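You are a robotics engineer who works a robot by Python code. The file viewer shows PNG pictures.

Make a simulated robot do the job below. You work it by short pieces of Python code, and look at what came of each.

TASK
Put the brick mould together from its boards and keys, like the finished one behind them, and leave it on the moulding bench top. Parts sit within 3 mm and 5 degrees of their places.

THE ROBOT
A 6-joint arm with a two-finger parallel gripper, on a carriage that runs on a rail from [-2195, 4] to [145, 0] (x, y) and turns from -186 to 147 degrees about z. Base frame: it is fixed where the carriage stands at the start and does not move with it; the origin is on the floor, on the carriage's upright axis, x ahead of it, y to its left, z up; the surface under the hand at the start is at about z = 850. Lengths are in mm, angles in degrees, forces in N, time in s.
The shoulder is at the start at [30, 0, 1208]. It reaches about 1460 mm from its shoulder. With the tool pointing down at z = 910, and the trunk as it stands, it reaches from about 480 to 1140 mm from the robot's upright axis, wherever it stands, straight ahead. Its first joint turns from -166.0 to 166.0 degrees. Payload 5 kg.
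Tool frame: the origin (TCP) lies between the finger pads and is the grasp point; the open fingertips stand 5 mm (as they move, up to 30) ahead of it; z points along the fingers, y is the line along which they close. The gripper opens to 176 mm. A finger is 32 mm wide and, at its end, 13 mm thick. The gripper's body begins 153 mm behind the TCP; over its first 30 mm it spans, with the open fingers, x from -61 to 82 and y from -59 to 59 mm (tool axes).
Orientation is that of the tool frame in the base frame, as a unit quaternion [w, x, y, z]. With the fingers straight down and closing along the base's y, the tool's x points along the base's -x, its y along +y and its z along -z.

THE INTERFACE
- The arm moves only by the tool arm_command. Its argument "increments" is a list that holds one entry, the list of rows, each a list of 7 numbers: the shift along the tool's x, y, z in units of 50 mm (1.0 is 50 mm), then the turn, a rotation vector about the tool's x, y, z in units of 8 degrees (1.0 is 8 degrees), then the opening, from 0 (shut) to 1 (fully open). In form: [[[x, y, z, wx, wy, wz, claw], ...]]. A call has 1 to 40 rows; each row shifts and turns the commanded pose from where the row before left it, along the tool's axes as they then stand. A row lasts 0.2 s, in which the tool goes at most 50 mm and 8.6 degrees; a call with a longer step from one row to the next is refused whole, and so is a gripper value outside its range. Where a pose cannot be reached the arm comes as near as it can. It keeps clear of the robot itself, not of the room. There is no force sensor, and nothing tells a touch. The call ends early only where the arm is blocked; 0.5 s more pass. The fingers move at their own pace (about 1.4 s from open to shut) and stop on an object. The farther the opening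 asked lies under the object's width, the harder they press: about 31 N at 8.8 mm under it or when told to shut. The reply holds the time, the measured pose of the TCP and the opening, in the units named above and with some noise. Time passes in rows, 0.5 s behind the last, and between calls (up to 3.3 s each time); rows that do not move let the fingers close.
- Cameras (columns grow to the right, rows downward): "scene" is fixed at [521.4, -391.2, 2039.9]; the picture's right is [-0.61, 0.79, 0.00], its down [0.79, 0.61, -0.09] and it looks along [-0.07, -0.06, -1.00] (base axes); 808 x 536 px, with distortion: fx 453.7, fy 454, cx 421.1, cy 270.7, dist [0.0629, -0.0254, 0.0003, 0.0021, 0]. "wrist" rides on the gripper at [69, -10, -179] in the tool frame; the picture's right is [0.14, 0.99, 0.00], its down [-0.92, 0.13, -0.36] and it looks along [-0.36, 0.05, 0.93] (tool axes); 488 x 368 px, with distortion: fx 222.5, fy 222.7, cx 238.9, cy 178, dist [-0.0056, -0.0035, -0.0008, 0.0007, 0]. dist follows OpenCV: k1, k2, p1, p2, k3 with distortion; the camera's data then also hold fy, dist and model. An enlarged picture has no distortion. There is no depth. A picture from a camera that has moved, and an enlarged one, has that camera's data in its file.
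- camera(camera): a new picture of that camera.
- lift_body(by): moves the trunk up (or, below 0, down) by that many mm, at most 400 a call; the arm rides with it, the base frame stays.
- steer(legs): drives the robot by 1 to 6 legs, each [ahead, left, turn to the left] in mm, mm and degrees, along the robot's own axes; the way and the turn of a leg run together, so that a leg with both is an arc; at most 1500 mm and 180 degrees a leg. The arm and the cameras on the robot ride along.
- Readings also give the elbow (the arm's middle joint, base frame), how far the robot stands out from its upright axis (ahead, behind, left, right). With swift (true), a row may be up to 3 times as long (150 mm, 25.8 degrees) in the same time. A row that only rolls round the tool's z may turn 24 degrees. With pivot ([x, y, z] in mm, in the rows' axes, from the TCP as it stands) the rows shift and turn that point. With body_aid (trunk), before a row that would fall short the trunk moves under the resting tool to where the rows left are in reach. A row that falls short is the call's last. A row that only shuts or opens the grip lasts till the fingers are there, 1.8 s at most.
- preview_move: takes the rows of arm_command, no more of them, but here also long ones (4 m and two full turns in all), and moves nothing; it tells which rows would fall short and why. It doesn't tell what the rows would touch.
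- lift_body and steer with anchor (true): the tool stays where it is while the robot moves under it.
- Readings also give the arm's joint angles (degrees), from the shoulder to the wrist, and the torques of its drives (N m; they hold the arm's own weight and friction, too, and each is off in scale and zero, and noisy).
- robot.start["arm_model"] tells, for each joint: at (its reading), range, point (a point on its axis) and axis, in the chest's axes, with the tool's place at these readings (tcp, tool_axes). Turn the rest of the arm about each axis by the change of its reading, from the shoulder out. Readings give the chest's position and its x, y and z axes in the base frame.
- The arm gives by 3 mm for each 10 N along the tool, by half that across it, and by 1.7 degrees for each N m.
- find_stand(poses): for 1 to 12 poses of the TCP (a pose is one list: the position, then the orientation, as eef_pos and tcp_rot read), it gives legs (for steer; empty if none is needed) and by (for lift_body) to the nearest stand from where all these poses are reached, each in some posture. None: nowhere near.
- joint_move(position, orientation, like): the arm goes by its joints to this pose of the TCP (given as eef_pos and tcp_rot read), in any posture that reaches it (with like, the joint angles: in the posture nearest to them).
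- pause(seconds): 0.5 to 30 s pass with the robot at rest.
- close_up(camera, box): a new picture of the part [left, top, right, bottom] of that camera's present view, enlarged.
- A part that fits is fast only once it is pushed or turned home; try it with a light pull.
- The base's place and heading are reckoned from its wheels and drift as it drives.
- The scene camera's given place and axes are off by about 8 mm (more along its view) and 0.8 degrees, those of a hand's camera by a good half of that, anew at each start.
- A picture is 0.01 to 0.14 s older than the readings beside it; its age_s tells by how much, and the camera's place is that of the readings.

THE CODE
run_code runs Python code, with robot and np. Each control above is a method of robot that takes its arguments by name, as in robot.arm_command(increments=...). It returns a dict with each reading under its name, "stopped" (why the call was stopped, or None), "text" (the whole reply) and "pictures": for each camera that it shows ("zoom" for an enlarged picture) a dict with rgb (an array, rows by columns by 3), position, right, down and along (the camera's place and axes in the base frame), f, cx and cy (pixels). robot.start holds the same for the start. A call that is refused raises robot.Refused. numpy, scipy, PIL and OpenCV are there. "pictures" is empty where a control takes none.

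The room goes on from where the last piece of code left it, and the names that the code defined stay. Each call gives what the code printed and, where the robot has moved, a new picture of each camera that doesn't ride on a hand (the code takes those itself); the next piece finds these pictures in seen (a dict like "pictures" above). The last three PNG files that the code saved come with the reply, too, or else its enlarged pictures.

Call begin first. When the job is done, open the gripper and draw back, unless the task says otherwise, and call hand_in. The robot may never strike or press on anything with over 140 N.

Request:
begin()

```text
The code runs in /workdir/runs/start0.
time: 0.0
eef_pos: [176.2, -610.7, 1137.1]
tcp_rot: [0.0, 0.0, 1.0, -0.001]
gripper_width: 175.8
joint angles: [76.4, 21.9, 0.0, 116.7, 0.0, 41.4, -76.4]
joint torques: [-2.06, -52.17, -0.27, -18.19, -0.66, 0.5, -0.01]
elbow: [95.9, -278.0, 1795.3]
trunk travel left (down, up): [-175.0, 175.0]
robot x, y, heading: [0.1, 0.1, 0.1]
stands out: [376.0, 2425.0, 325.0, 732.0]
chest position: [0.2, 0.3, 1207.8]
chest axes: [[1.0, 0.0, 0.0], [0.0, 1.0, 0.0], [0.0, 0.0, 1.0]]
at 0 s; pictures: scene
```

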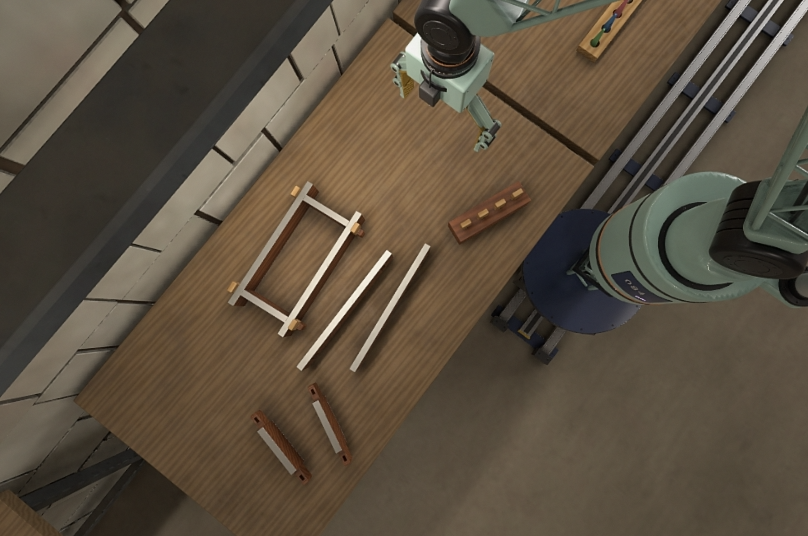

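```python
import json
for k,v in robot.start.items():
    if k=='pictures':
        for c,p in v.items(): print(c,{a:(b if a!='rgb' else b.shape) for a,b in p.items()})
    else: print(k,v)
robot.close_up(camera='scene',box=[210,170,390,350])
robot.close_up(camera='scene',box=[235,365,375,495])
robot.close_up(camera='scene',box=[430,160,550,260])
```

```text
stopped None
text time: 0.0
eef_pos: [176.2, -610.7, 1137.1]
tcp_rot: [0.0, 0.0, 1.0, -0.001]
gripper_width: 175.8
joint angles: [76.4, 21.9, 0.0, 116.7, 0.0, 41.4, -76.4]
joint torques: [-2.06, -52.17, -0.27, -18.19, -0.66, 0.5, -0.01]
elbow: [95.9, -278.0, 1795.3]
trunk travel left (down, up): [-175.0, 175.0]
robot x, y, heading: [0.1, 0.1, 0.1]
stands out: [376.0, 2425.0, 325.0, 732.0]
chest position: [0.2, 0.3, 1207.8]
chest axes: [[1.0, 0.0, 0.0], [0.0, 1.0, 0.0], [0.0, 0.0, 1.0]]
time 0.0
eef_pos [176.2, -610.7, 1137.1]
tcp_rot [0.0, 0.0, 1.0, -0.001]
gripper_width 175.8
joint angles [76.4, 21.9, 0.0, 116.7, 0.0, 41.4, -76.4]
joint torques [-2.06, -52.17, -0.27, -18.19, -0.66, 0.5, -0.01]
elbow [95.9, -278.0, 1795.3]
trunk travel left (down, up) [-175.0, 175.0]
robot x, y, heading [0.1, 0.1, 0.1]
stands out [376.0, 2425.0, 325.0, 732.0]
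chest position [0.2, 0.3, 1207.8]
chest axes [[1.0, 0.0, 0.0], [0.0, 1.0, 0.0], [0.0, 0.0, 1.0]]
scene {'position': array([ 521.4, -391.2, 2039.9]), 'right': array([-0.6095,  0.7928,  0.    ]), 'down': array([ 0.7893,  0.6068, -0.0938]), 'along': array([-0.0744, -0.0572, -0.9956]), 'f': 453.7, 'cx': 421.1, 'cy': 270.7, 'fy': 454.0, 'dist': array([ 0.0629, -0.0254,  0.0003,  0.0021,  0.    ]), 'model': 'radial', 'age_s': 0.062, 'rgb': (536, 808, 3)}
wrist {'position': array([ 108. , -621.5, 1316.8]), 'right': array([-1.393e-01,  9.903e-01,  4.000e-04]), 'down': array([0.9229, 0.1297, 0.3626]), 'along': array([ 0.359 ,  0.0509, -0.9319]), 'f': 222.5, 'cx': 238.9, 'cy': 178.0, 'fy': 222.7, 'dist': array([-0.0056, -0.0035, -0.0008,  0.0007,  0.    ]), 'model': 'radial', 'age_s': 0.02, 'rgb': (368, 488, 3)}
arm_model {'at': [76.44, 21.93, 0.0, 116.66, 0.0, 41.41, -76.44], 'range': [[-164.0, 164.0], [-84.0, 118.0], [0.0, 0.0], [2.0, 147.0], [-164.0, 164.0], [-115.0, 115.0], [-172.0, 172.0]], 'point': [[30.0, 0.0, -178.0], [30.0, 0.0, 0.0], [47.1, -70.8, 180.8], [96.7, -276.4, 585.8], [127.9, -406.0, 502.7], [177.6, -611.7, 262.8], [177.6, -611.7, 192.8]], 'axis': [[0.0, 0.0, -1.0], [0.9721, 0.2345, 0.0], [0.0, 0.0, 0.0], [0.9721, 0.2345, 0.0], [0.1551, -0.643, -0.75], [0.9721, 0.2345, 0.0], [0.0, 0.0, -1.0]], 'slides': [False, False, False, False, False, False, False], 'tcp': [177.5, -611.7, -70.2], 'tool_axes': [[-1.0, -0.0001, 0.0], [-0.0001, 1.0, 0.0], [0.0, 0.0, -1.0]]}
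at 0 s; pictures: 002_zoom.png, 003_zoom.png, 004_zoom.png
```

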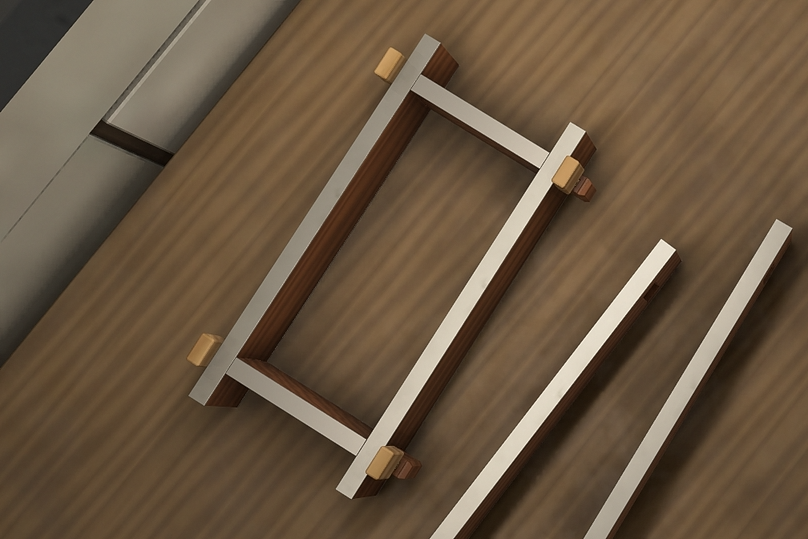

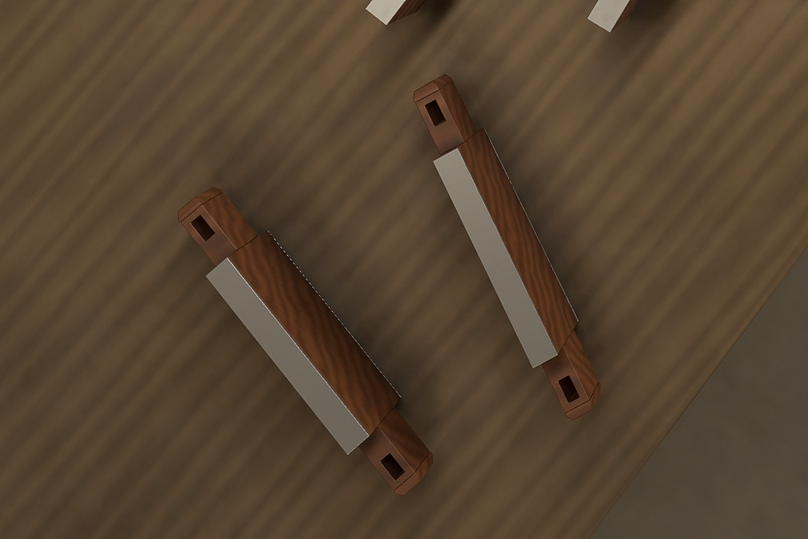

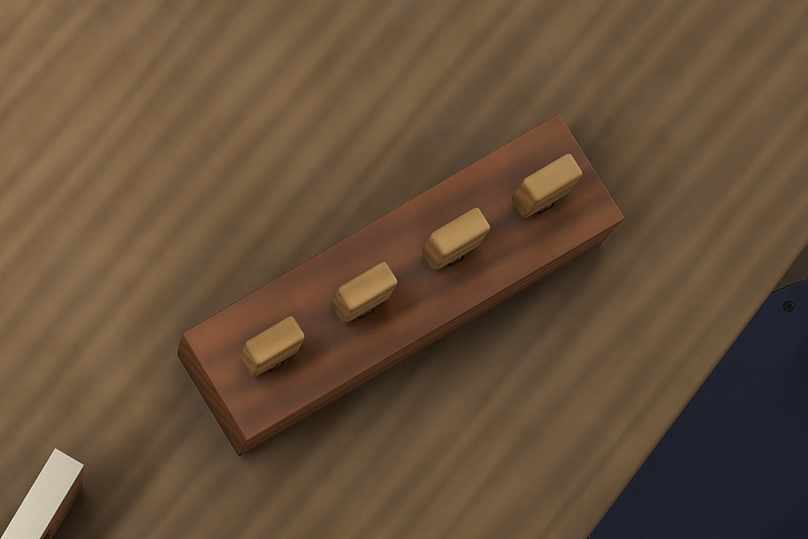

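```python
import cv2, pickle
from PIL import Image
from scipy.spatial.transform import Rotation as Rot
np.set_printoptions(precision=2,suppress=True,linewidth=150)
def q2R(q): return Rot.from_quat([q[1],q[2],q[3],q[0]]).as_matrix()
def R2q(R):
    q=Rot.from_matrix(R).as_quat(); return [q[3],q[0],q[1],q[2]]
def camK(p):
    K=np.array([[p['f'],0,p['cx']],[0,p.get('fy',p['f']),p['cy']],[0,0,1.]])
    d=np.array(p.get('dist',np.zeros(5)),float)
    return K,d
def camR(p):
    M=np.array([p['right'],p['down'],p['along']],float).T
    U,_,V=np.linalg.svd(M); return U@V
def ray(p,uv):
    K,d=camK(p)
    n=cv2.undistortPoints(np.array(uv,float).reshape(-1,1,2),K,d).reshape(-1,2)
    r=np.c_[n,np.ones(len(n))]@camR(p).T
    return r/np.linalg.norm(r,axis=1)[:,None]
def onz(p,uv,z):
    r=ray(p,uv); o=np.array(p['position'],float)
    return o+r*((z-o[2])/r[:,2])[:,None]
def proj(p,X):
    K,d=camK(p); X=np.array(X,float).reshape(-1,3)
    Xc=(X-np.array(p['position']))@camR(p)
    return cv2.projectPoints(Xc,np.zeros(3),np.zeros(3),K,d)[0].reshape(-1,2)
S0=robot.start['pictures']['scene']
print('finished',onz(S0,[[308,184],[231,304],[359,213],[282,334]],930))
print('long',onz(S0,[[388,252],[300,368],[428,245],[353,371]],930))
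print('short',onz(S0,[[259,429],[295,474],[315,402],[337,451]],930))
print('keys',onz(S0,[[466,223],[483,213],[501,203],[519,192]],930))
print('table',onz(S0,[[75,402],[392,19],[594,165],[322,535],[240,535]],850))
r=robot.camera(camera='wrist'); print(r.keys()); print(r['text'])
Image.fromarray(r['pictures']['wrist']['rgb']).save('w.png')
```

```text
finished [[ 438.44 -810.52  930.  ]
 [ 783.12 -770.65  930.  ]
 [ 418.49 -664.93  930.  ]
 [ 764.61 -627.77  930.  ]]
long [[ 451.54 -547.91  930.  ]
 [ 800.76 -542.54  930.  ]
 [ 377.59 -480.28  930.  ]
 [ 729.5  -437.41  930.  ]]
short [[ 967.07 -529.86  930.  ]
 [ 993.82 -398.72  930.  ]
 [ 840.39 -464.22  930.  ]
 [ 895.35 -353.    930.  ]]
keys [[ 276.65 -439.1   930.  ]
 [ 231.05 -420.86  930.  ]
 [ 183.92 -400.63  930.  ]
 [ 134.74 -381.9   930.  ]]
table [[1221.67 -945.92  850.  ]
 [ -66.08 -944.16  850.  ]
 [ -71.1  -267.45  850.  ]
 [1096.84 -256.45  850.  ]
 [1216.92 -416.23  850.  ]]
dict_keys(['stopped', 'text', 'taken', 'pictures'])
taken
at 0 s; pictures: w.png
```

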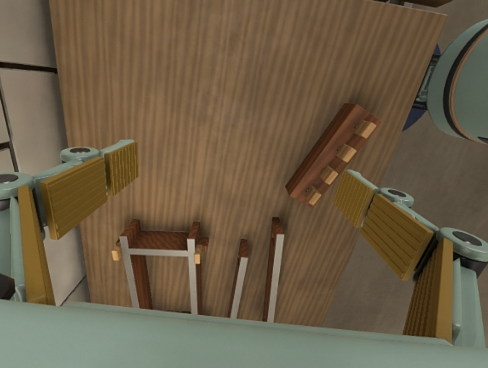

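```python
R0=np.diag([-1.,1,-1])
def Rz(a): return Rot.from_euler('z',a,degrees=True).as_matrix()
def Ry(a): return Rot.from_euler('y',a,degrees=True).as_matrix()
def Rx(a): return Rot.from_euler('x',a,degrees=True).as_matrix()
def down(yaw): return Rz(yaw)@R0
class St: pass
st=St(); st.p=np.array(robot.start['eef_pos'],float); st.R=q2R(robot.start['tcp_rot']); st.g=1.0; st.last=robot.start
def meas(r): return np.array(r['eef_pos'],float), q2R(r['tcp_rot'])
def mkrows(p0,Ra,p1,Rb,g,step=40,astep=7):
    rv=Rot.from_matrix(Ra.T@Rb).as_rotvec()
    n=int(max(1,np.ceil(np.linalg.norm(p1-p0)/step),np.ceil(np.degrees(np.linalg.norm(rv))/astep)))
    rows=[];R=Ra.copy()
    for i in range(n):
        d=R.T@(p1-p0)/n
        rows.append(list(d/50)+list(np.degrees(rv)/n/8)+[g])
        R=R@Rot.from_rotvec(rv/n).as_matrix()
    return [[float(x) for x in r] for r in rows]
def report(r):
    p,R=meas(r)
    e=np.degrees(Rot.from_matrix(R@st.R.T).as_rotvec())
    print('t',r['time'],'p',p,'err',p-st.p,'rot err',e,'grip',r['gripper_width'],'stopped',r['stopped'])
def go(p=None,R=None,g=None,step=40,astep=7,quiet=False):
    p=st.p.copy() if p is None else np.array(p,float)
    R=st.R.copy() if R is None else R
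    g=st.g if g is None else g
    rows=mkrows(st.p,st.R,p,R,g,step,astep)
    for i in range(0,len(rows),40):
        r=robot.arm_command(increments=[rows[i:i+40]])
        if r['stopped']: break
    st.p,st.R,st.g,st.last=p,R,g,r
    if not quiet or r['stopped']: report(r)
    if r['stopped']:
        print(r['text']); st.p,st.R=meas(r); raise RuntimeError('stopped')
    return r
r=go([450,-560,1137],down(0))
print(r['text']); print(r['pictures'].keys())
for i in range(4):
    r=robot.pause(seconds=0.5); print(r['eef_pos'],r['tcp_rot'],r['joint angles'],r['joint torques'])
for i in range(4):
    r=robot.arm_command(increments=[[[0,0,0,0,0,0,1]]]); print(r['eef_pos'],r['tcp_rot'])
r=robot.camera(camera='wrist');Image.fromarray(r['pictures']['wrist']['rgb']).save('w.png')
print({k:v for k,v in r['pictures']['wrist'].items() if k!='rgb'})
r=robot.close_up(camera='wrist',box=[120,100,360,280]);print({k:(v if k!='rgb' else v.shape) for k,v in r['pictures']['zoom'].items() })
Image.fromarray(r['pictures']['zoom']['rgb']).save('z.png')
```

```text
t 1.9 p [ 451.2 -564.2 1137.4] err [ 1.2 -4.2  0.4] rot err [-0.11  0.8   0.  ] grip 175.8 stopped None
time: 1.9
eef_pos: [451.2, -564.2, 1137.4]
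tcp_rot: [-0.007, 0.0, 1.0, -0.001]
gripper_width: 175.8
joint angles: [52.8, 27.2, 0.0, 106.7, -0.9, 46.4, -52.1]
joint torques: [-5.01, -57.37, -0.05, -19.51, -1.0, 0.78, 0.39]
elbow: [232.6, -270.4, 1766.4]
joints allow a turn about the tool's z of: [220.0, -120.0]
trunk travel left (down, up): [-175.0, 175.0]
robot x, y, heading: [0.1, 0.1, 0.1]
stands out: [527.0, 2425.0, 325.0, 684.0]
chest position: [-0.1, 0.3, 1207.8]
chest axes: [[1.0, -0.0001, 0.0003], [0.0001, 1.0, 0.0], [-0.0003, 0.0, 1.0]]
dict_keys([])
[452.3, -562.9, 1137.9] [-0.001, 0.0, 1.0, 0.0] [53.1, 27.0, 0.0, 107.1, 0.0, 45.9, -53.1] [-2.58, -58.87, -0.08, -19.74, -0.44, 0.44, 0.0]
[452.3, -563.1, 1137.9] [-0.001, 0.0, 1.0, 0.0] [53.2, 27.0, 0.0, 107.1, 0.0, 45.9, -53.2] [-3.27, -59.11, 0.38, -20.22, -0.41, 0.58, 0.07]
[452.3, -563.1, 1138.0] [-0.001, 0.0, 1.0, 0.0] [53.2, 27.0, 0.0, 107.1, 0.0, 45.9, -53.2] [-3.93, -58.14, -0.34, -19.86, -0.46, 0.56, 0.17]
[452.3, -563.2, 1137.9] [-0.001, 0.0, 1.0, 0.0] [53.2, 27.0, 0.0, 107.1, 0.0, 45.9, -53.2] [-2.24, -57.67, -0.32, -20.05, -0.44, 0.61, -0.01]
[452.3, -563.2, 1137.9] [-0.001, 0.0, 1.0, 0.0]
[452.3, -563.2, 1138.0] [-0.001, 0.0, 1.0, 0.0]
[452.3, -563.2, 1137.9] [-0.001, 0.0, 1.0, 0.0]
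[452.3, -563.1, 1137.9] [-0.001, 0.0, 1.0, 0.0]
{'position': array([ 383.7, -574.2, 1318.6]), 'right': array([-0.14,  0.99, -0.  ]), 'down': array([0.92, 0.13, 0.36]), 'along': array([ 0.36,  0.05, -0.93]), 'f': 222.5, 'cx': 238.9, 'cy': 178.0, 'fy': 222.7, 'dist': array([-0.01, -0.  , -0.  ,  0.  ,  0.  ]), 'model': 'radial', 'age_s': 0.051}
{'position': array([ 383.7, -574.2, 1318.6]), 'right': array([-0.14,  0.99, -0.  ]), 'down': array([0.92, 0.13, 0.36]), 'along': array([ 0.36,  0.05, -0.93]), 'f': 450.5, 'cx': 242.0, 'cy': 161.4, 'age_s': 0.051, 'rgb': (372, 488, 3)}
at 5 s; pictures: scene, w.png, z.png
```

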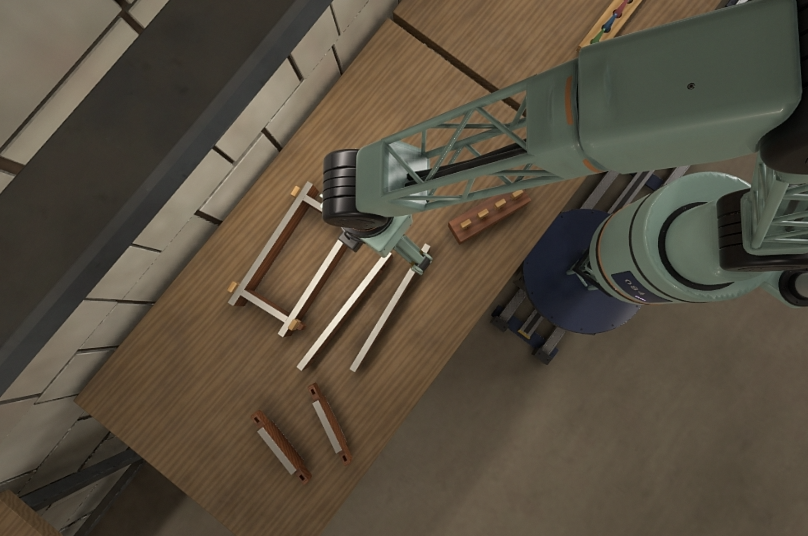

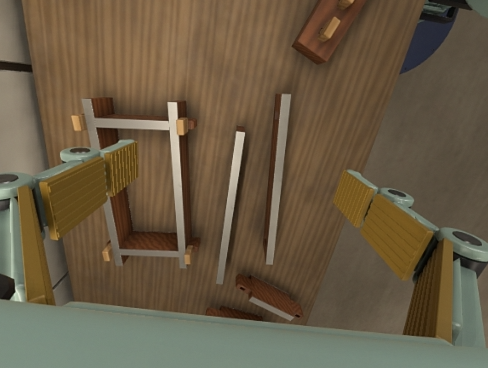

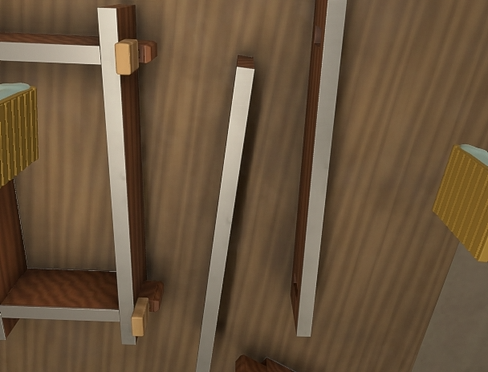

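```python
import time
def read():
    r=robot.pause(seconds=0.5); st.last=r; return meas(r)
def fix(n=3,tol=0.35,atol=0.12,quiet=False):
    tp,tR=st.p.copy(),st.R.copy()
    for i in range(n+1):
        p,R=read()
        e=np.degrees(np.linalg.norm(Rot.from_matrix(R@tR.T).as_rotvec()))
        if (np.linalg.norm(p-tp)<tol and e<atol) or i==n: break
        if np.linalg.norm(p-tp)>12 or e>4: print('big error, no fix'); break
        st.p,st.R=p,R
        go(tp,tR,quiet=True)
    if not quiet: report(st.last)
def hires(cam='wrist',box=None,s=3):
    W,H=(488,368) if cam=='wrist' else (808,536)
    if box is None: box=[0,0,W,H]
    tw,th=W/s,H/s
    nx=int(np.ceil((box[2]-box[0])/(tw*0.94)-1e-6)); ny=int(np.ceil((box[3]-box[1])/(th*0.94)-1e-6))
    f0,cx0,cy0=(222.5,238.9,178.0) if cam=='wrist' else (453.7,421.1,270.7)
    f=f0*s; cx=(cx0-box[0])*s; cy=(cy0-box[1])*s
    ow,oh=int((box[2]-box[0])*s),int((box[3]-box[1])*s)
    out=np.zeros((oh,ow,3),np.float32); wt=np.zeros((oh,ow),np.float32); P=[]
    xs=np.linspace(box[0],box[2]-tw,nx) if nx>1 else [(box[0]+box[2]-tw)/2]
    ys=np.linspace(box[1],box[3]-th,ny) if ny>1 else [(box[1]+box[3]-th)/2]
    for y in ys:
        for x in xs:
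            x=min(max(x,0),W-tw); y=min(max(y,0),H-th)
            z=robot.close_up(camera=cam,box=[int(x),int(y),int(x+tw),int(y+th)])['pictures']['zoom']
            k=f/z['f']; M=np.array([[k,0,cx-k*z['cx']],[0,k,cy-k*z['cy']]])
            h,w=z['rgb'].shape[:2]
            m=np.minimum.outer(np.minimum(np.arange(h),np.arange(h)[::-1]),np.minimum(np.arange(w),np.arange(w)[::-1])).astype(np.float32).clip(0,15)**2
            mw=cv2.warpAffine(m,M,(ow,oh))
            out+=cv2.warpAffine(z['rgb'].astype(np.float32),M,(ow,oh),flags=cv2.INTER_CUBIC,borderMode=cv2.BORDER_REPLICATE)*mw[...,None]; wt+=mw
            P.append(z)
    d={k:np.mean([p[k] for p in P],axis=0) for k in ['position','right','down','along']}
    d.update(f=f,cx=cx,cy=cy,rgb=(out/np.maximum(wt,1e-6)[...,None]).clip(0,255).astype(np.uint8),cam=cam)
    d['tp'],d['tR']=meas(st.last); d['base']=st.last['robot x, y, heading']
    return d
V={}
def save(im,name,gamma=0.75):
    im=im['rgb'] if isinstance(im,dict) else im
    Image.fromarray((255*(im/255.)**gamma).astype(np.uint8)).save(name+'.png')
def shot(name,box=None,s=3,cam='wrist',gamma=0.75):
    V[name]=hires(cam,box,s); save(V[name],name,gamma); return V[name]
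go([600,-520,1100],down(-90)); fix()
t=time.time(); shot('v1',[0,0,488,310]); print(time.time()-t)
```

```text
t 8.2 p [ 602.3 -520.8 1101.3] err [ 2.3 -0.8  1.3] rot err [-0.    0.49 -0.16] grip 175.8 stopped None
t 12.1 p [ 600.6 -518.7 1100.9] err [0.6 1.3 0.9] rot err [-0.24 -0.24 -0.  ] grip 175.8 stopped None
6.620957136154175
at 12 s; pictures: scene, v1.png
```

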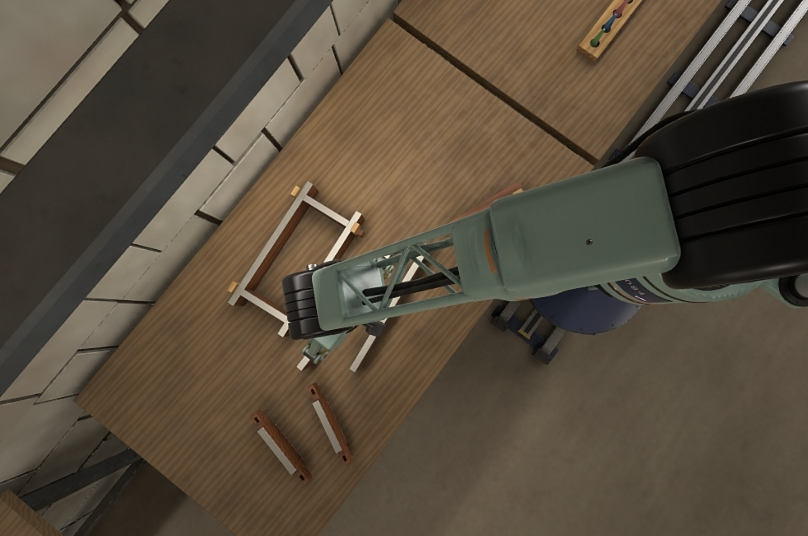

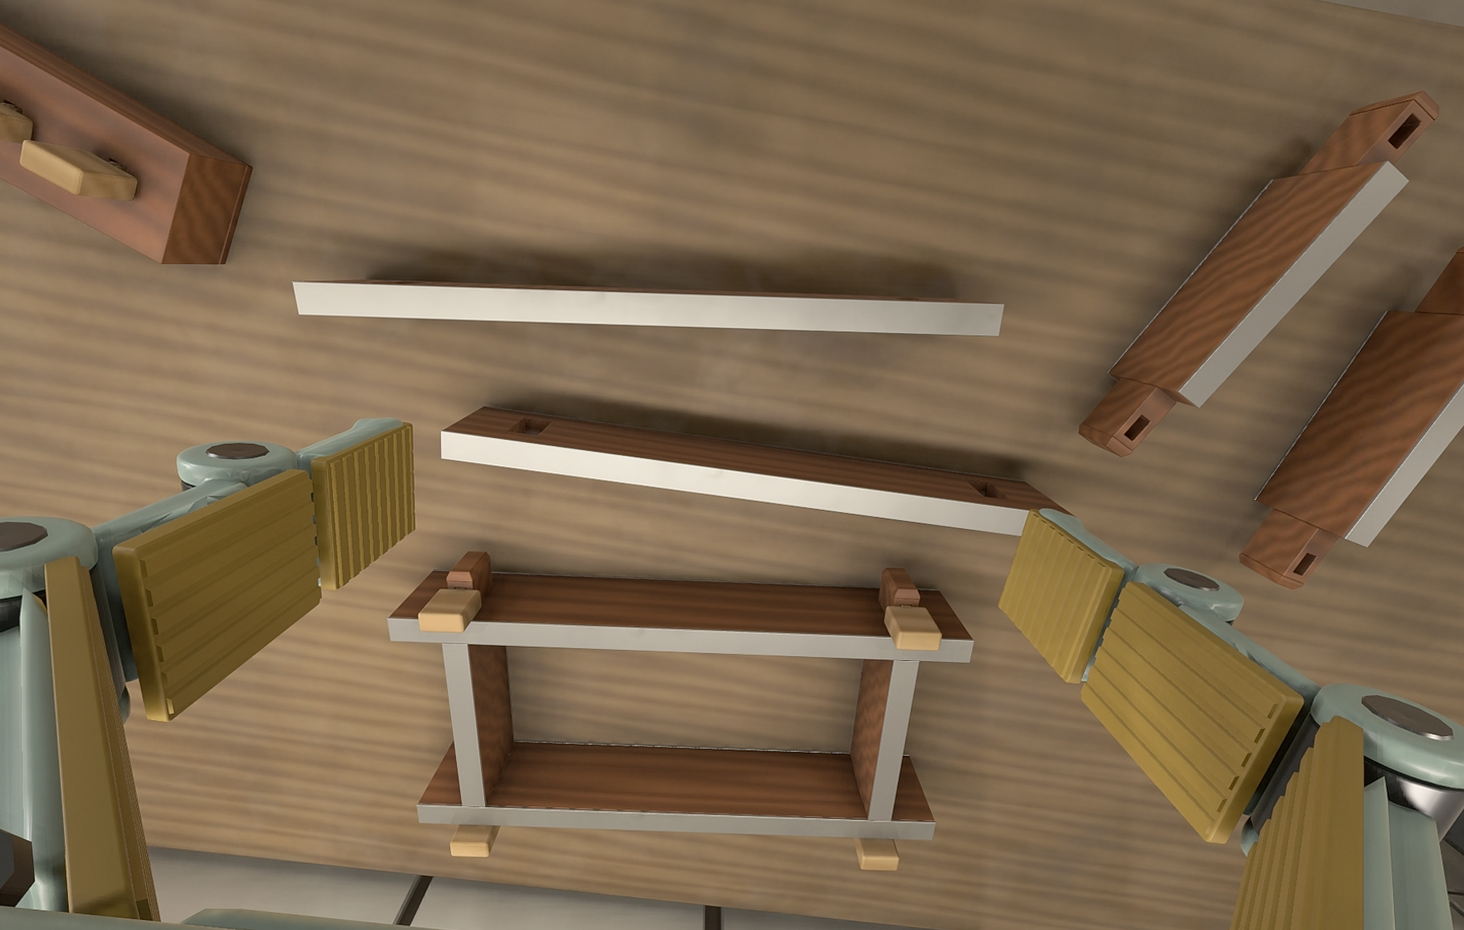

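```python
def raw(d=(0,0,0),w=(0,0,0),n=1):
    # d,w in base axes
    dl=st.R.T@np.array(d,float)/n; wl=st.R.T@np.array(w,float)/n
    r=robot.arm_command(increments=[[[float(x) for x in list(dl/50)+list(wl/8)+[st.g]]]*n])
    return r
p0,_=read()
for d in [(0,0,0)]*2+[(0.5,0,0)]*5+[(-0.5,0,0)]*5+[(0,0.5,0)]*4+[(0,-0.5,0)]*4+[(0,0,0.5)]*4+[(0,0,-0.5)]*4:
    r=raw(d); p1,_=meas(r); p,R=read()
    print(d,p1-p0,p-p0,np.degrees(Rot.from_matrix(R@st.R.T).as_rotvec()),st.last['joint angles'])
```

```text
(0, 0, 0) [0. 0. 0.] [ 0.   0.  -0.1] [-0.24 -0.24 -0.  ] [42.3, 33.7, 0.0, 99.6, 0.1, 46.6, 47.6]
(0, 0, 0) [0. 0. 0.] [ 0.   0.  -0.1] [-0.24 -0.24 -0.  ] [42.3, 33.7, 0.0, 99.6, 0.1, 46.6, 47.6]
(0.5, 0, 0) [ 1.3 -0.2 -1. ] [ 1.2 -0.2 -0.8] [-0.24 -0.24 -0.  ] [42.2, 33.7, 0.0, 99.6, 0.1, 46.5, 47.7]
(0.5, 0, 0) [ 1.2 -0.2 -0.8] [ 1.2 -0.2 -0.7] [-0.24 -0.24 -0.  ] [42.2, 33.7, 0.0, 99.6, 0.1, 46.5, 47.7]
(0.5, 0, 0) [ 1.2 -0.2 -0.7] [ 1.2 -0.2 -0.7] [-0.24 -0.24 -0.  ] [42.2, 33.7, 0.0, 99.6, 0.1, 46.5, 47.7]
(0.5, 0, 0) [ 1.2 -0.5 -0.2] [ 1.2 -0.7 -0.2] [-0.24 -0.24 -0.  ] [42.3, 33.8, 0.0, 99.4, 0.1, 46.6, 47.7]
(0.5, 0, 0) [ 1.2 -0.6 -0.1] [ 1.2 -0.6 -0.1] [-0.24 -0.24 -0.  ] [42.3, 33.8, 0.0, 99.4, 0.1, 46.6, 47.7]
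(-0.5, 0, 0) [ 1.2 -0.6 -0.2] [ 1.2 -0.6 -0.2] [-0.24 -0.24 -0.  ] [42.3, 33.8, 0.0, 99.4, 0.1, 46.6, 47.7]
(-0.5, 0, 0) [ 1.5 -0.6 -1.7] [ 1.6 -0.7 -1.7] [-0.24 -0.24 -0.  ] [42.2, 33.8, 0.0, 99.5, 0.1, 46.5, 47.7]
(-0.5, 0, 0) [ 1.1 -1.5 -1.8] [ 1.2 -1.5 -1.7] [-0.24 -0.24 -0.  ] [42.3, 33.7, 0.0, 99.6, 0.1, 46.5, 47.6]
(-0.5, 0, 0) [ 1.2 -1.5 -1.7] [ 1.1 -1.5 -1.8] [-0.24 -0.24 -0.  ] [42.3, 33.8, 0.0, 99.6, 0.1, 46.5, 47.6]
(-0.5, 0, 0) [-0.3  0.8 -1.4] [-0.1  0.7 -1.5] [-0.24 -0.24 -0.  ] [42.3, 33.7, 0.0, 99.7, 0.1, 46.4, 47.6]
(0, 0.5, 0) [-0.1  0.7 -1.5] [-0.1  0.7 -1.5] [-0.24 -0.24 -0.  ] [42.3, 33.7, 0.0, 99.7, 0.1, 46.4, 47.6]
(0, 0.5, 0) [ 1.8  0.7 -1.9] [ 1.8  0.6 -2. ] [-0.24 -0.24 -0.  ] [42.2, 33.7, 0.0, 99.7, 0.1, 46.5, 47.7]
(0, 0.5, 0) [ 1.7  0.6 -2. ] [ 1.8  0.6 -1.9] [-0.24 -0.24 -0.  ] [42.2, 33.7, 0.0, 99.7, 0.1, 46.5, 47.7]
(0, 0.5, 0) [0.7 1.1 0.5] [0.8 0.9 0.2] [-0.24 -0.24 -0.  ] [42.2, 33.6, 0.0, 99.8, 0.1, 46.5, 47.7]
(0, -0.5, 0) [ 0.3  2.2 -1.3] [ 0.3  2.2 -1.1] [-0.24 -0.24 -0.  ] [42.2, 33.6, 0.0, 99.8, 0.1, 46.4, 47.7]
(0, -0.5, 0) [ 0.8  0.1 -2. ] [ 0.7  0.2 -2.1] [-0.24 -0.24 -0.  ] [42.2, 33.7, 0.0, 99.7, 0.1, 46.5, 47.7]
(0, -0.5, 0) [-0.4  0.2 -1. ] [-0.3  0.2 -0.9] [-0.24 -0.24 -0.  ] [42.3, 33.7, 0.0, 99.7, 0.1, 46.4, 47.6]
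(0, -0.5, 0) [ 1.1 -1.2 -0.8] [ 1.  -1.1 -0.8] [-0.24 -0.24 -0.  ] [42.3, 33.8, 0.0, 99.6, 0.1, 46.5, 47.6]
(0, 0, 0.5) [ 1.  -1.1 -0.8] [ 1.  -1.1 -0.8] [-0.24 -0.24 -0.  ] [42.3, 33.8, 0.0, 99.6, 0.1, 46.5, 47.6]
(0, 0, 0.5) [ 1.  -1.1 -0.8] [ 1.  -1.1 -0.8] [-0.24 -0.24 -0.  ] [42.3, 33.8, 0.0, 99.6, 0.1, 46.5, 47.6]
(0, 0, 0.5) [ 1.3 -0.1  0.2] [ 1.5 -0.3 -0.1] [-0.24 -0.24 -0.  ] [42.3, 33.6, 0.0, 99.7, 0.1, 46.5, 47.6]
(0, 0, 0.5) [-0.5 -0.8  1.5] [-0.5 -0.8  1.3] [-0.24 -0.24 -0.  ] [42.3, 33.6, 0.0, 99.6, 0.1, 46.7, 47.6]
(0, 0, -0.5) [-0.1 -0.9  0.4] [ 0.  -0.8  0.7] [-0.24 -0.24 -0.  ] [42.4, 33.6, 0.0, 99.7, 0.1, 46.5, 47.5]
(0, 0, -0.5) [ 0.4 -0.1 -2.1] [ 0.3 -0.1 -1.8] [-0.24 -0.24 -0.  ] [42.3, 33.7, 0.0, 99.7, 0.1, 46.5, 47.6]
(0, 0, -0.5) [ 0.3 -0.1 -1.8] [ 0.3 -0.1 -1.8] [-0.24 -0.24 -0.  ] [42.3, 33.7, 0.0, 99.7, 0.1, 46.5, 47.6]
(0, 0, -0.5) [ 0.3 -0.1 -1.8] [ 0.3 -0.1 -1.8] [-0.24 -0.24 -0.  ] [42.3, 33.7, 0.0, 99.7, 0.1, 46.5, 47.6]
at 38 s; pictures: scene
```

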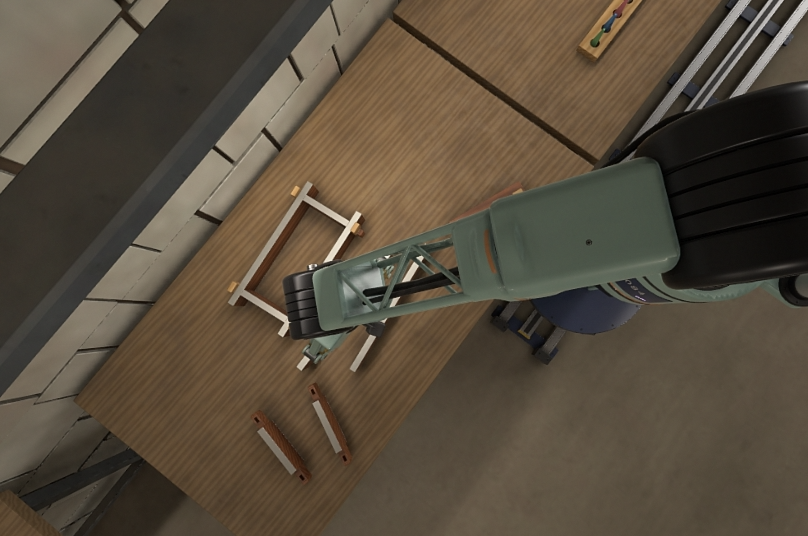

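```python
def tilt(yaw,t): # tool leans so that the camera looks flatter by t degrees
    return down(yaw)@Ry(-t)
print(tilt(-90,20))
go([600,-430,1050],tilt(-90,25)); read(); read(); shot('v2',[0,0,488,310])
go([600,-640,1080],down(-90)); read(); read(); shot('v3',[0,0,488,310])
go([700,-600,1100],down(-180)); read(); read(); shot('v4',[0,0,488,310])
```

```text
[[-0.    1.    0.  ]
 [ 0.94  0.   -0.34]
 [-0.34  0.   -0.94]]
t 39.6 p [ 599.8 -429.9 1048.5] err [-0.2  0.1 -1.5] rot err [-0.   -0.19 -0.12] grip 175.8 stopped None
t 42.2 p [ 601.7 -642.  1081.6] err [ 1.7 -2.   1.6] rot err [ 0.49 -0.16  0.32] grip 175.8 stopped None
t 46.2 p [ 702.  -600.5 1101.3] err [ 2.  -0.5  1.3] rot err [ 0.   -0.23 -0.11] grip 175.8 stopped None
at 47 s; pictures: scene, v2.png, v3.png, v4.png
```

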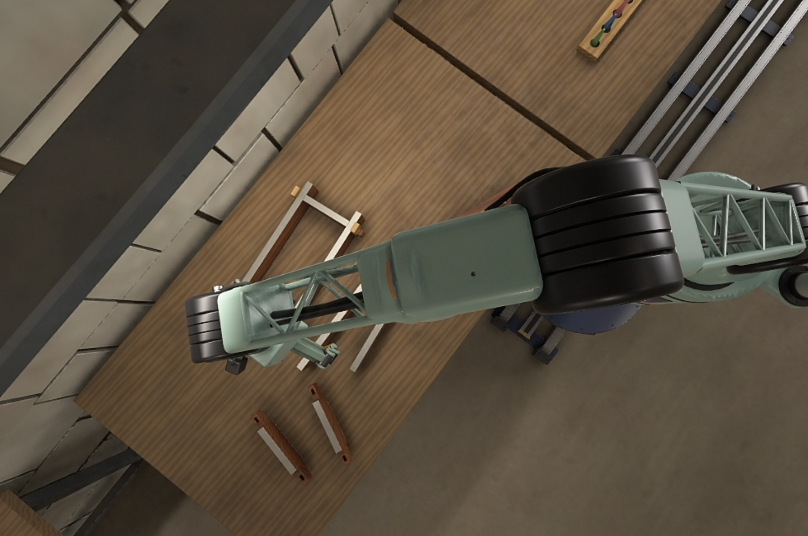

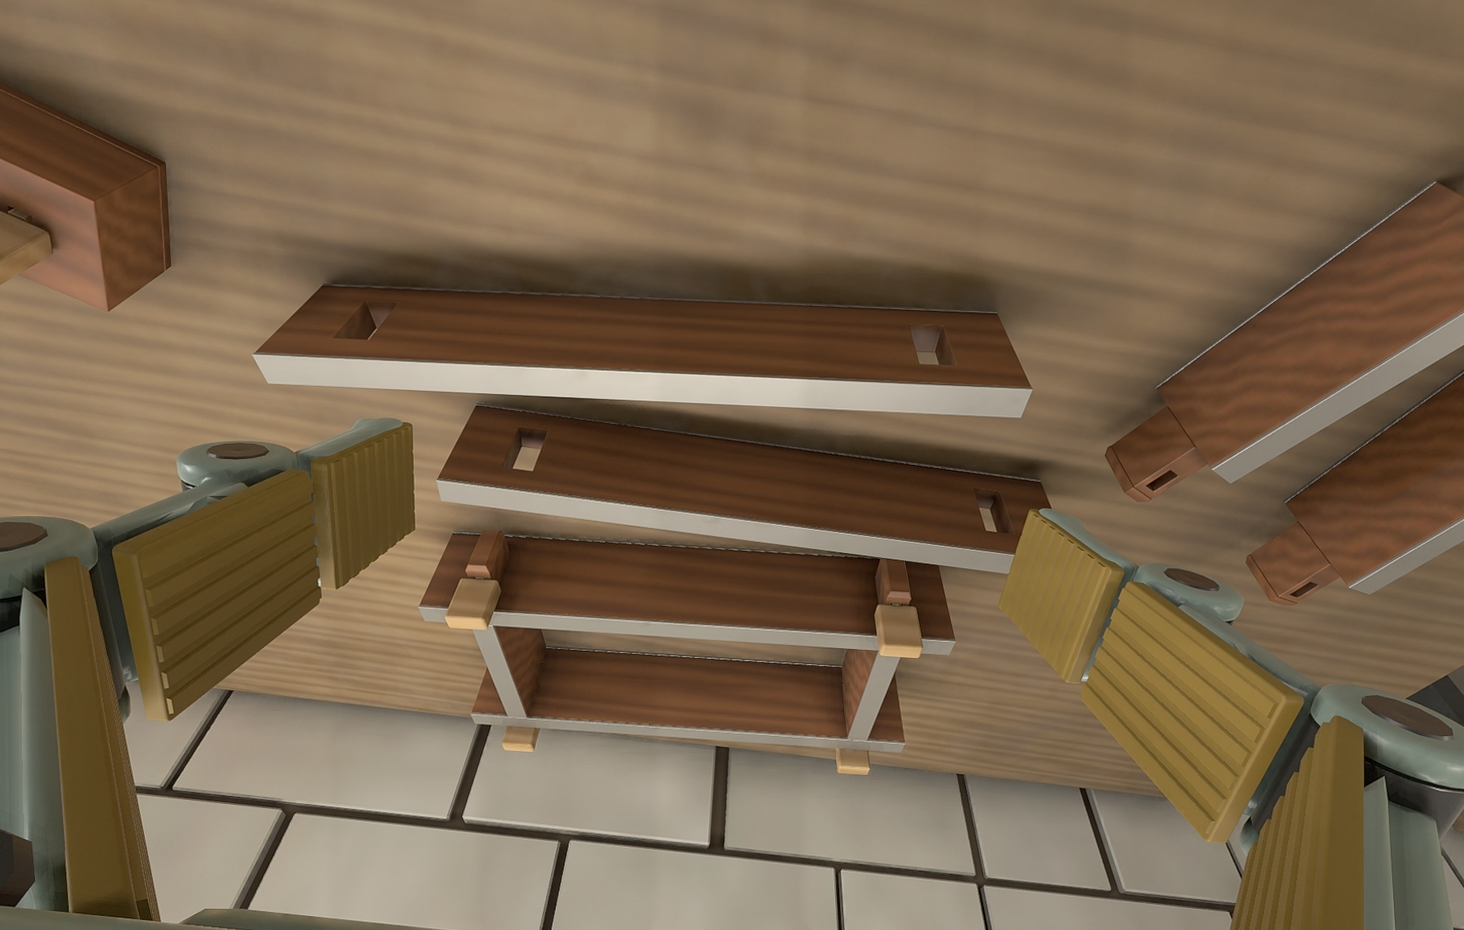

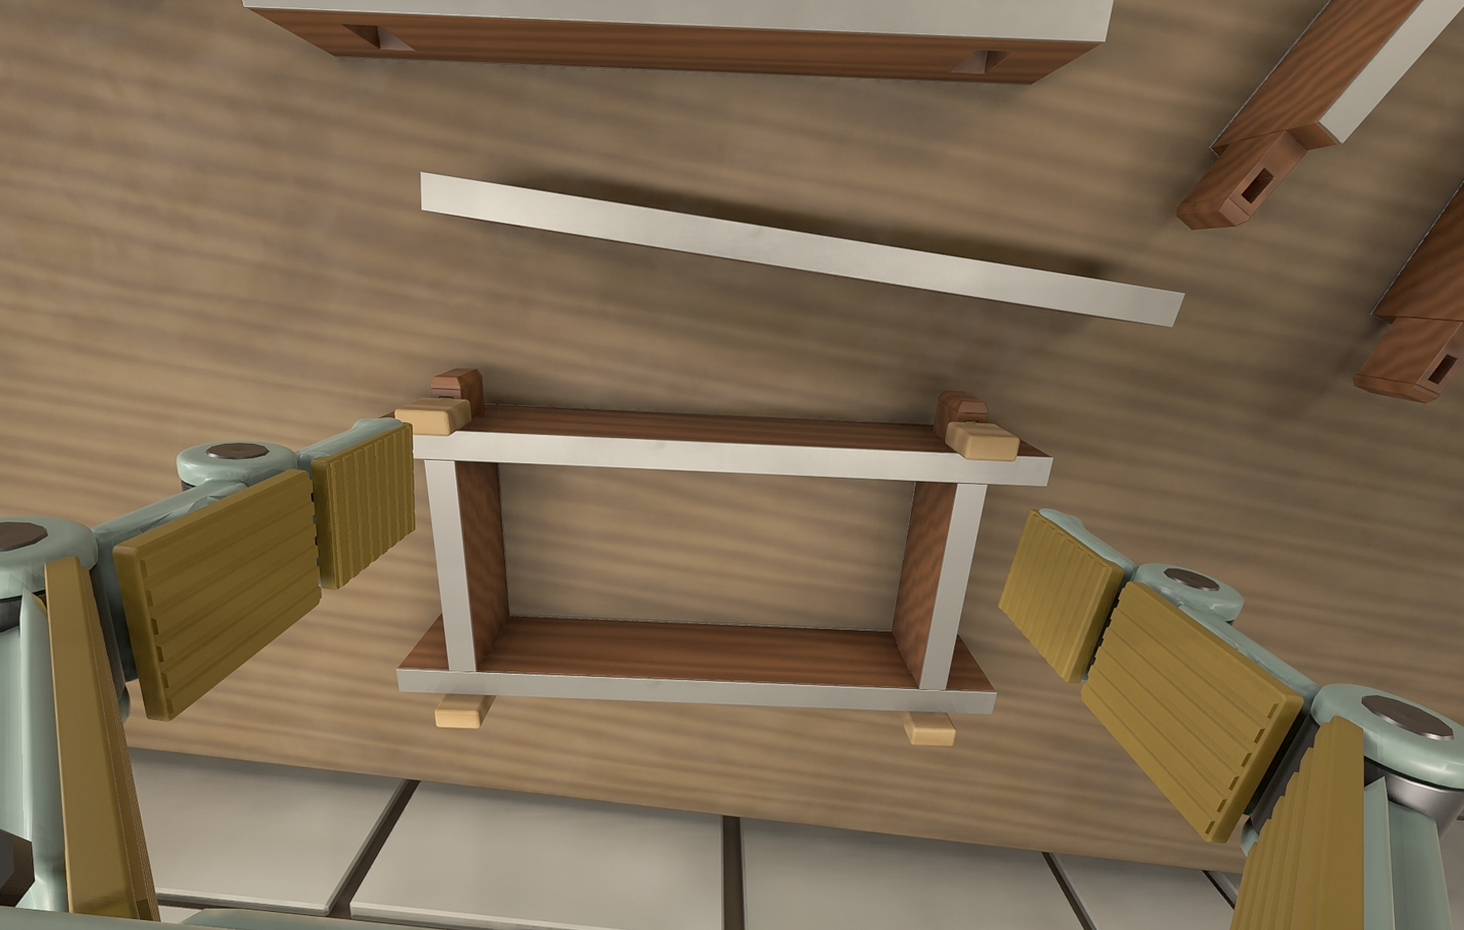

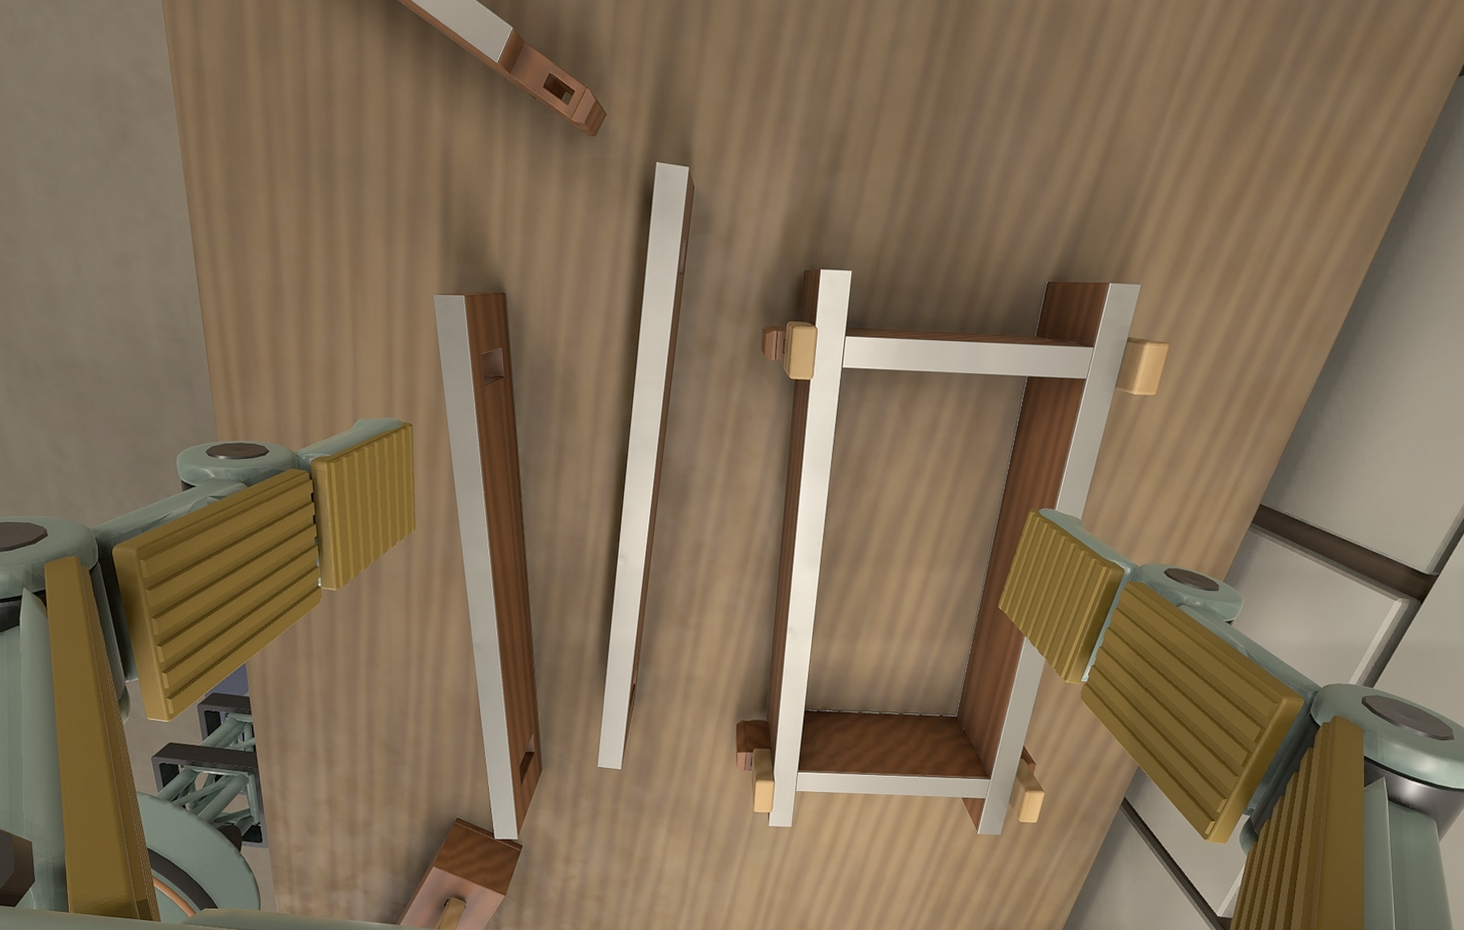

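```python
go([880,-440,1070],down(-150)); read(); read(); shot('v5',[0,0,488,310])
go([900,-440,1060],down(-60)); read(); read(); shot('v6',[0,0,488,310])
go([880,-450,1050],down(20)); read(); read(); shot('v7',[0,0,488,310])
```

```text
t 49.0 p [ 882.  -439.7 1071. ] err [2.  0.3 1. ] rot err [-0.5   0.1   0.13] grip 175.8 stopped None
t 53.0 p [ 899.6 -440.3 1059.8] err [-0.4 -0.3 -0.2] rot err [0.   0.   0.16] grip 175.8 stopped None
t 56.7 p [ 879.6 -450.5 1051.2] err [-0.4 -0.5  1.2] rot err [0.   0.   0.62] grip 175.8 stopped None
at 58 s; pictures: scene, v5.png, v6.png, v7.png
```

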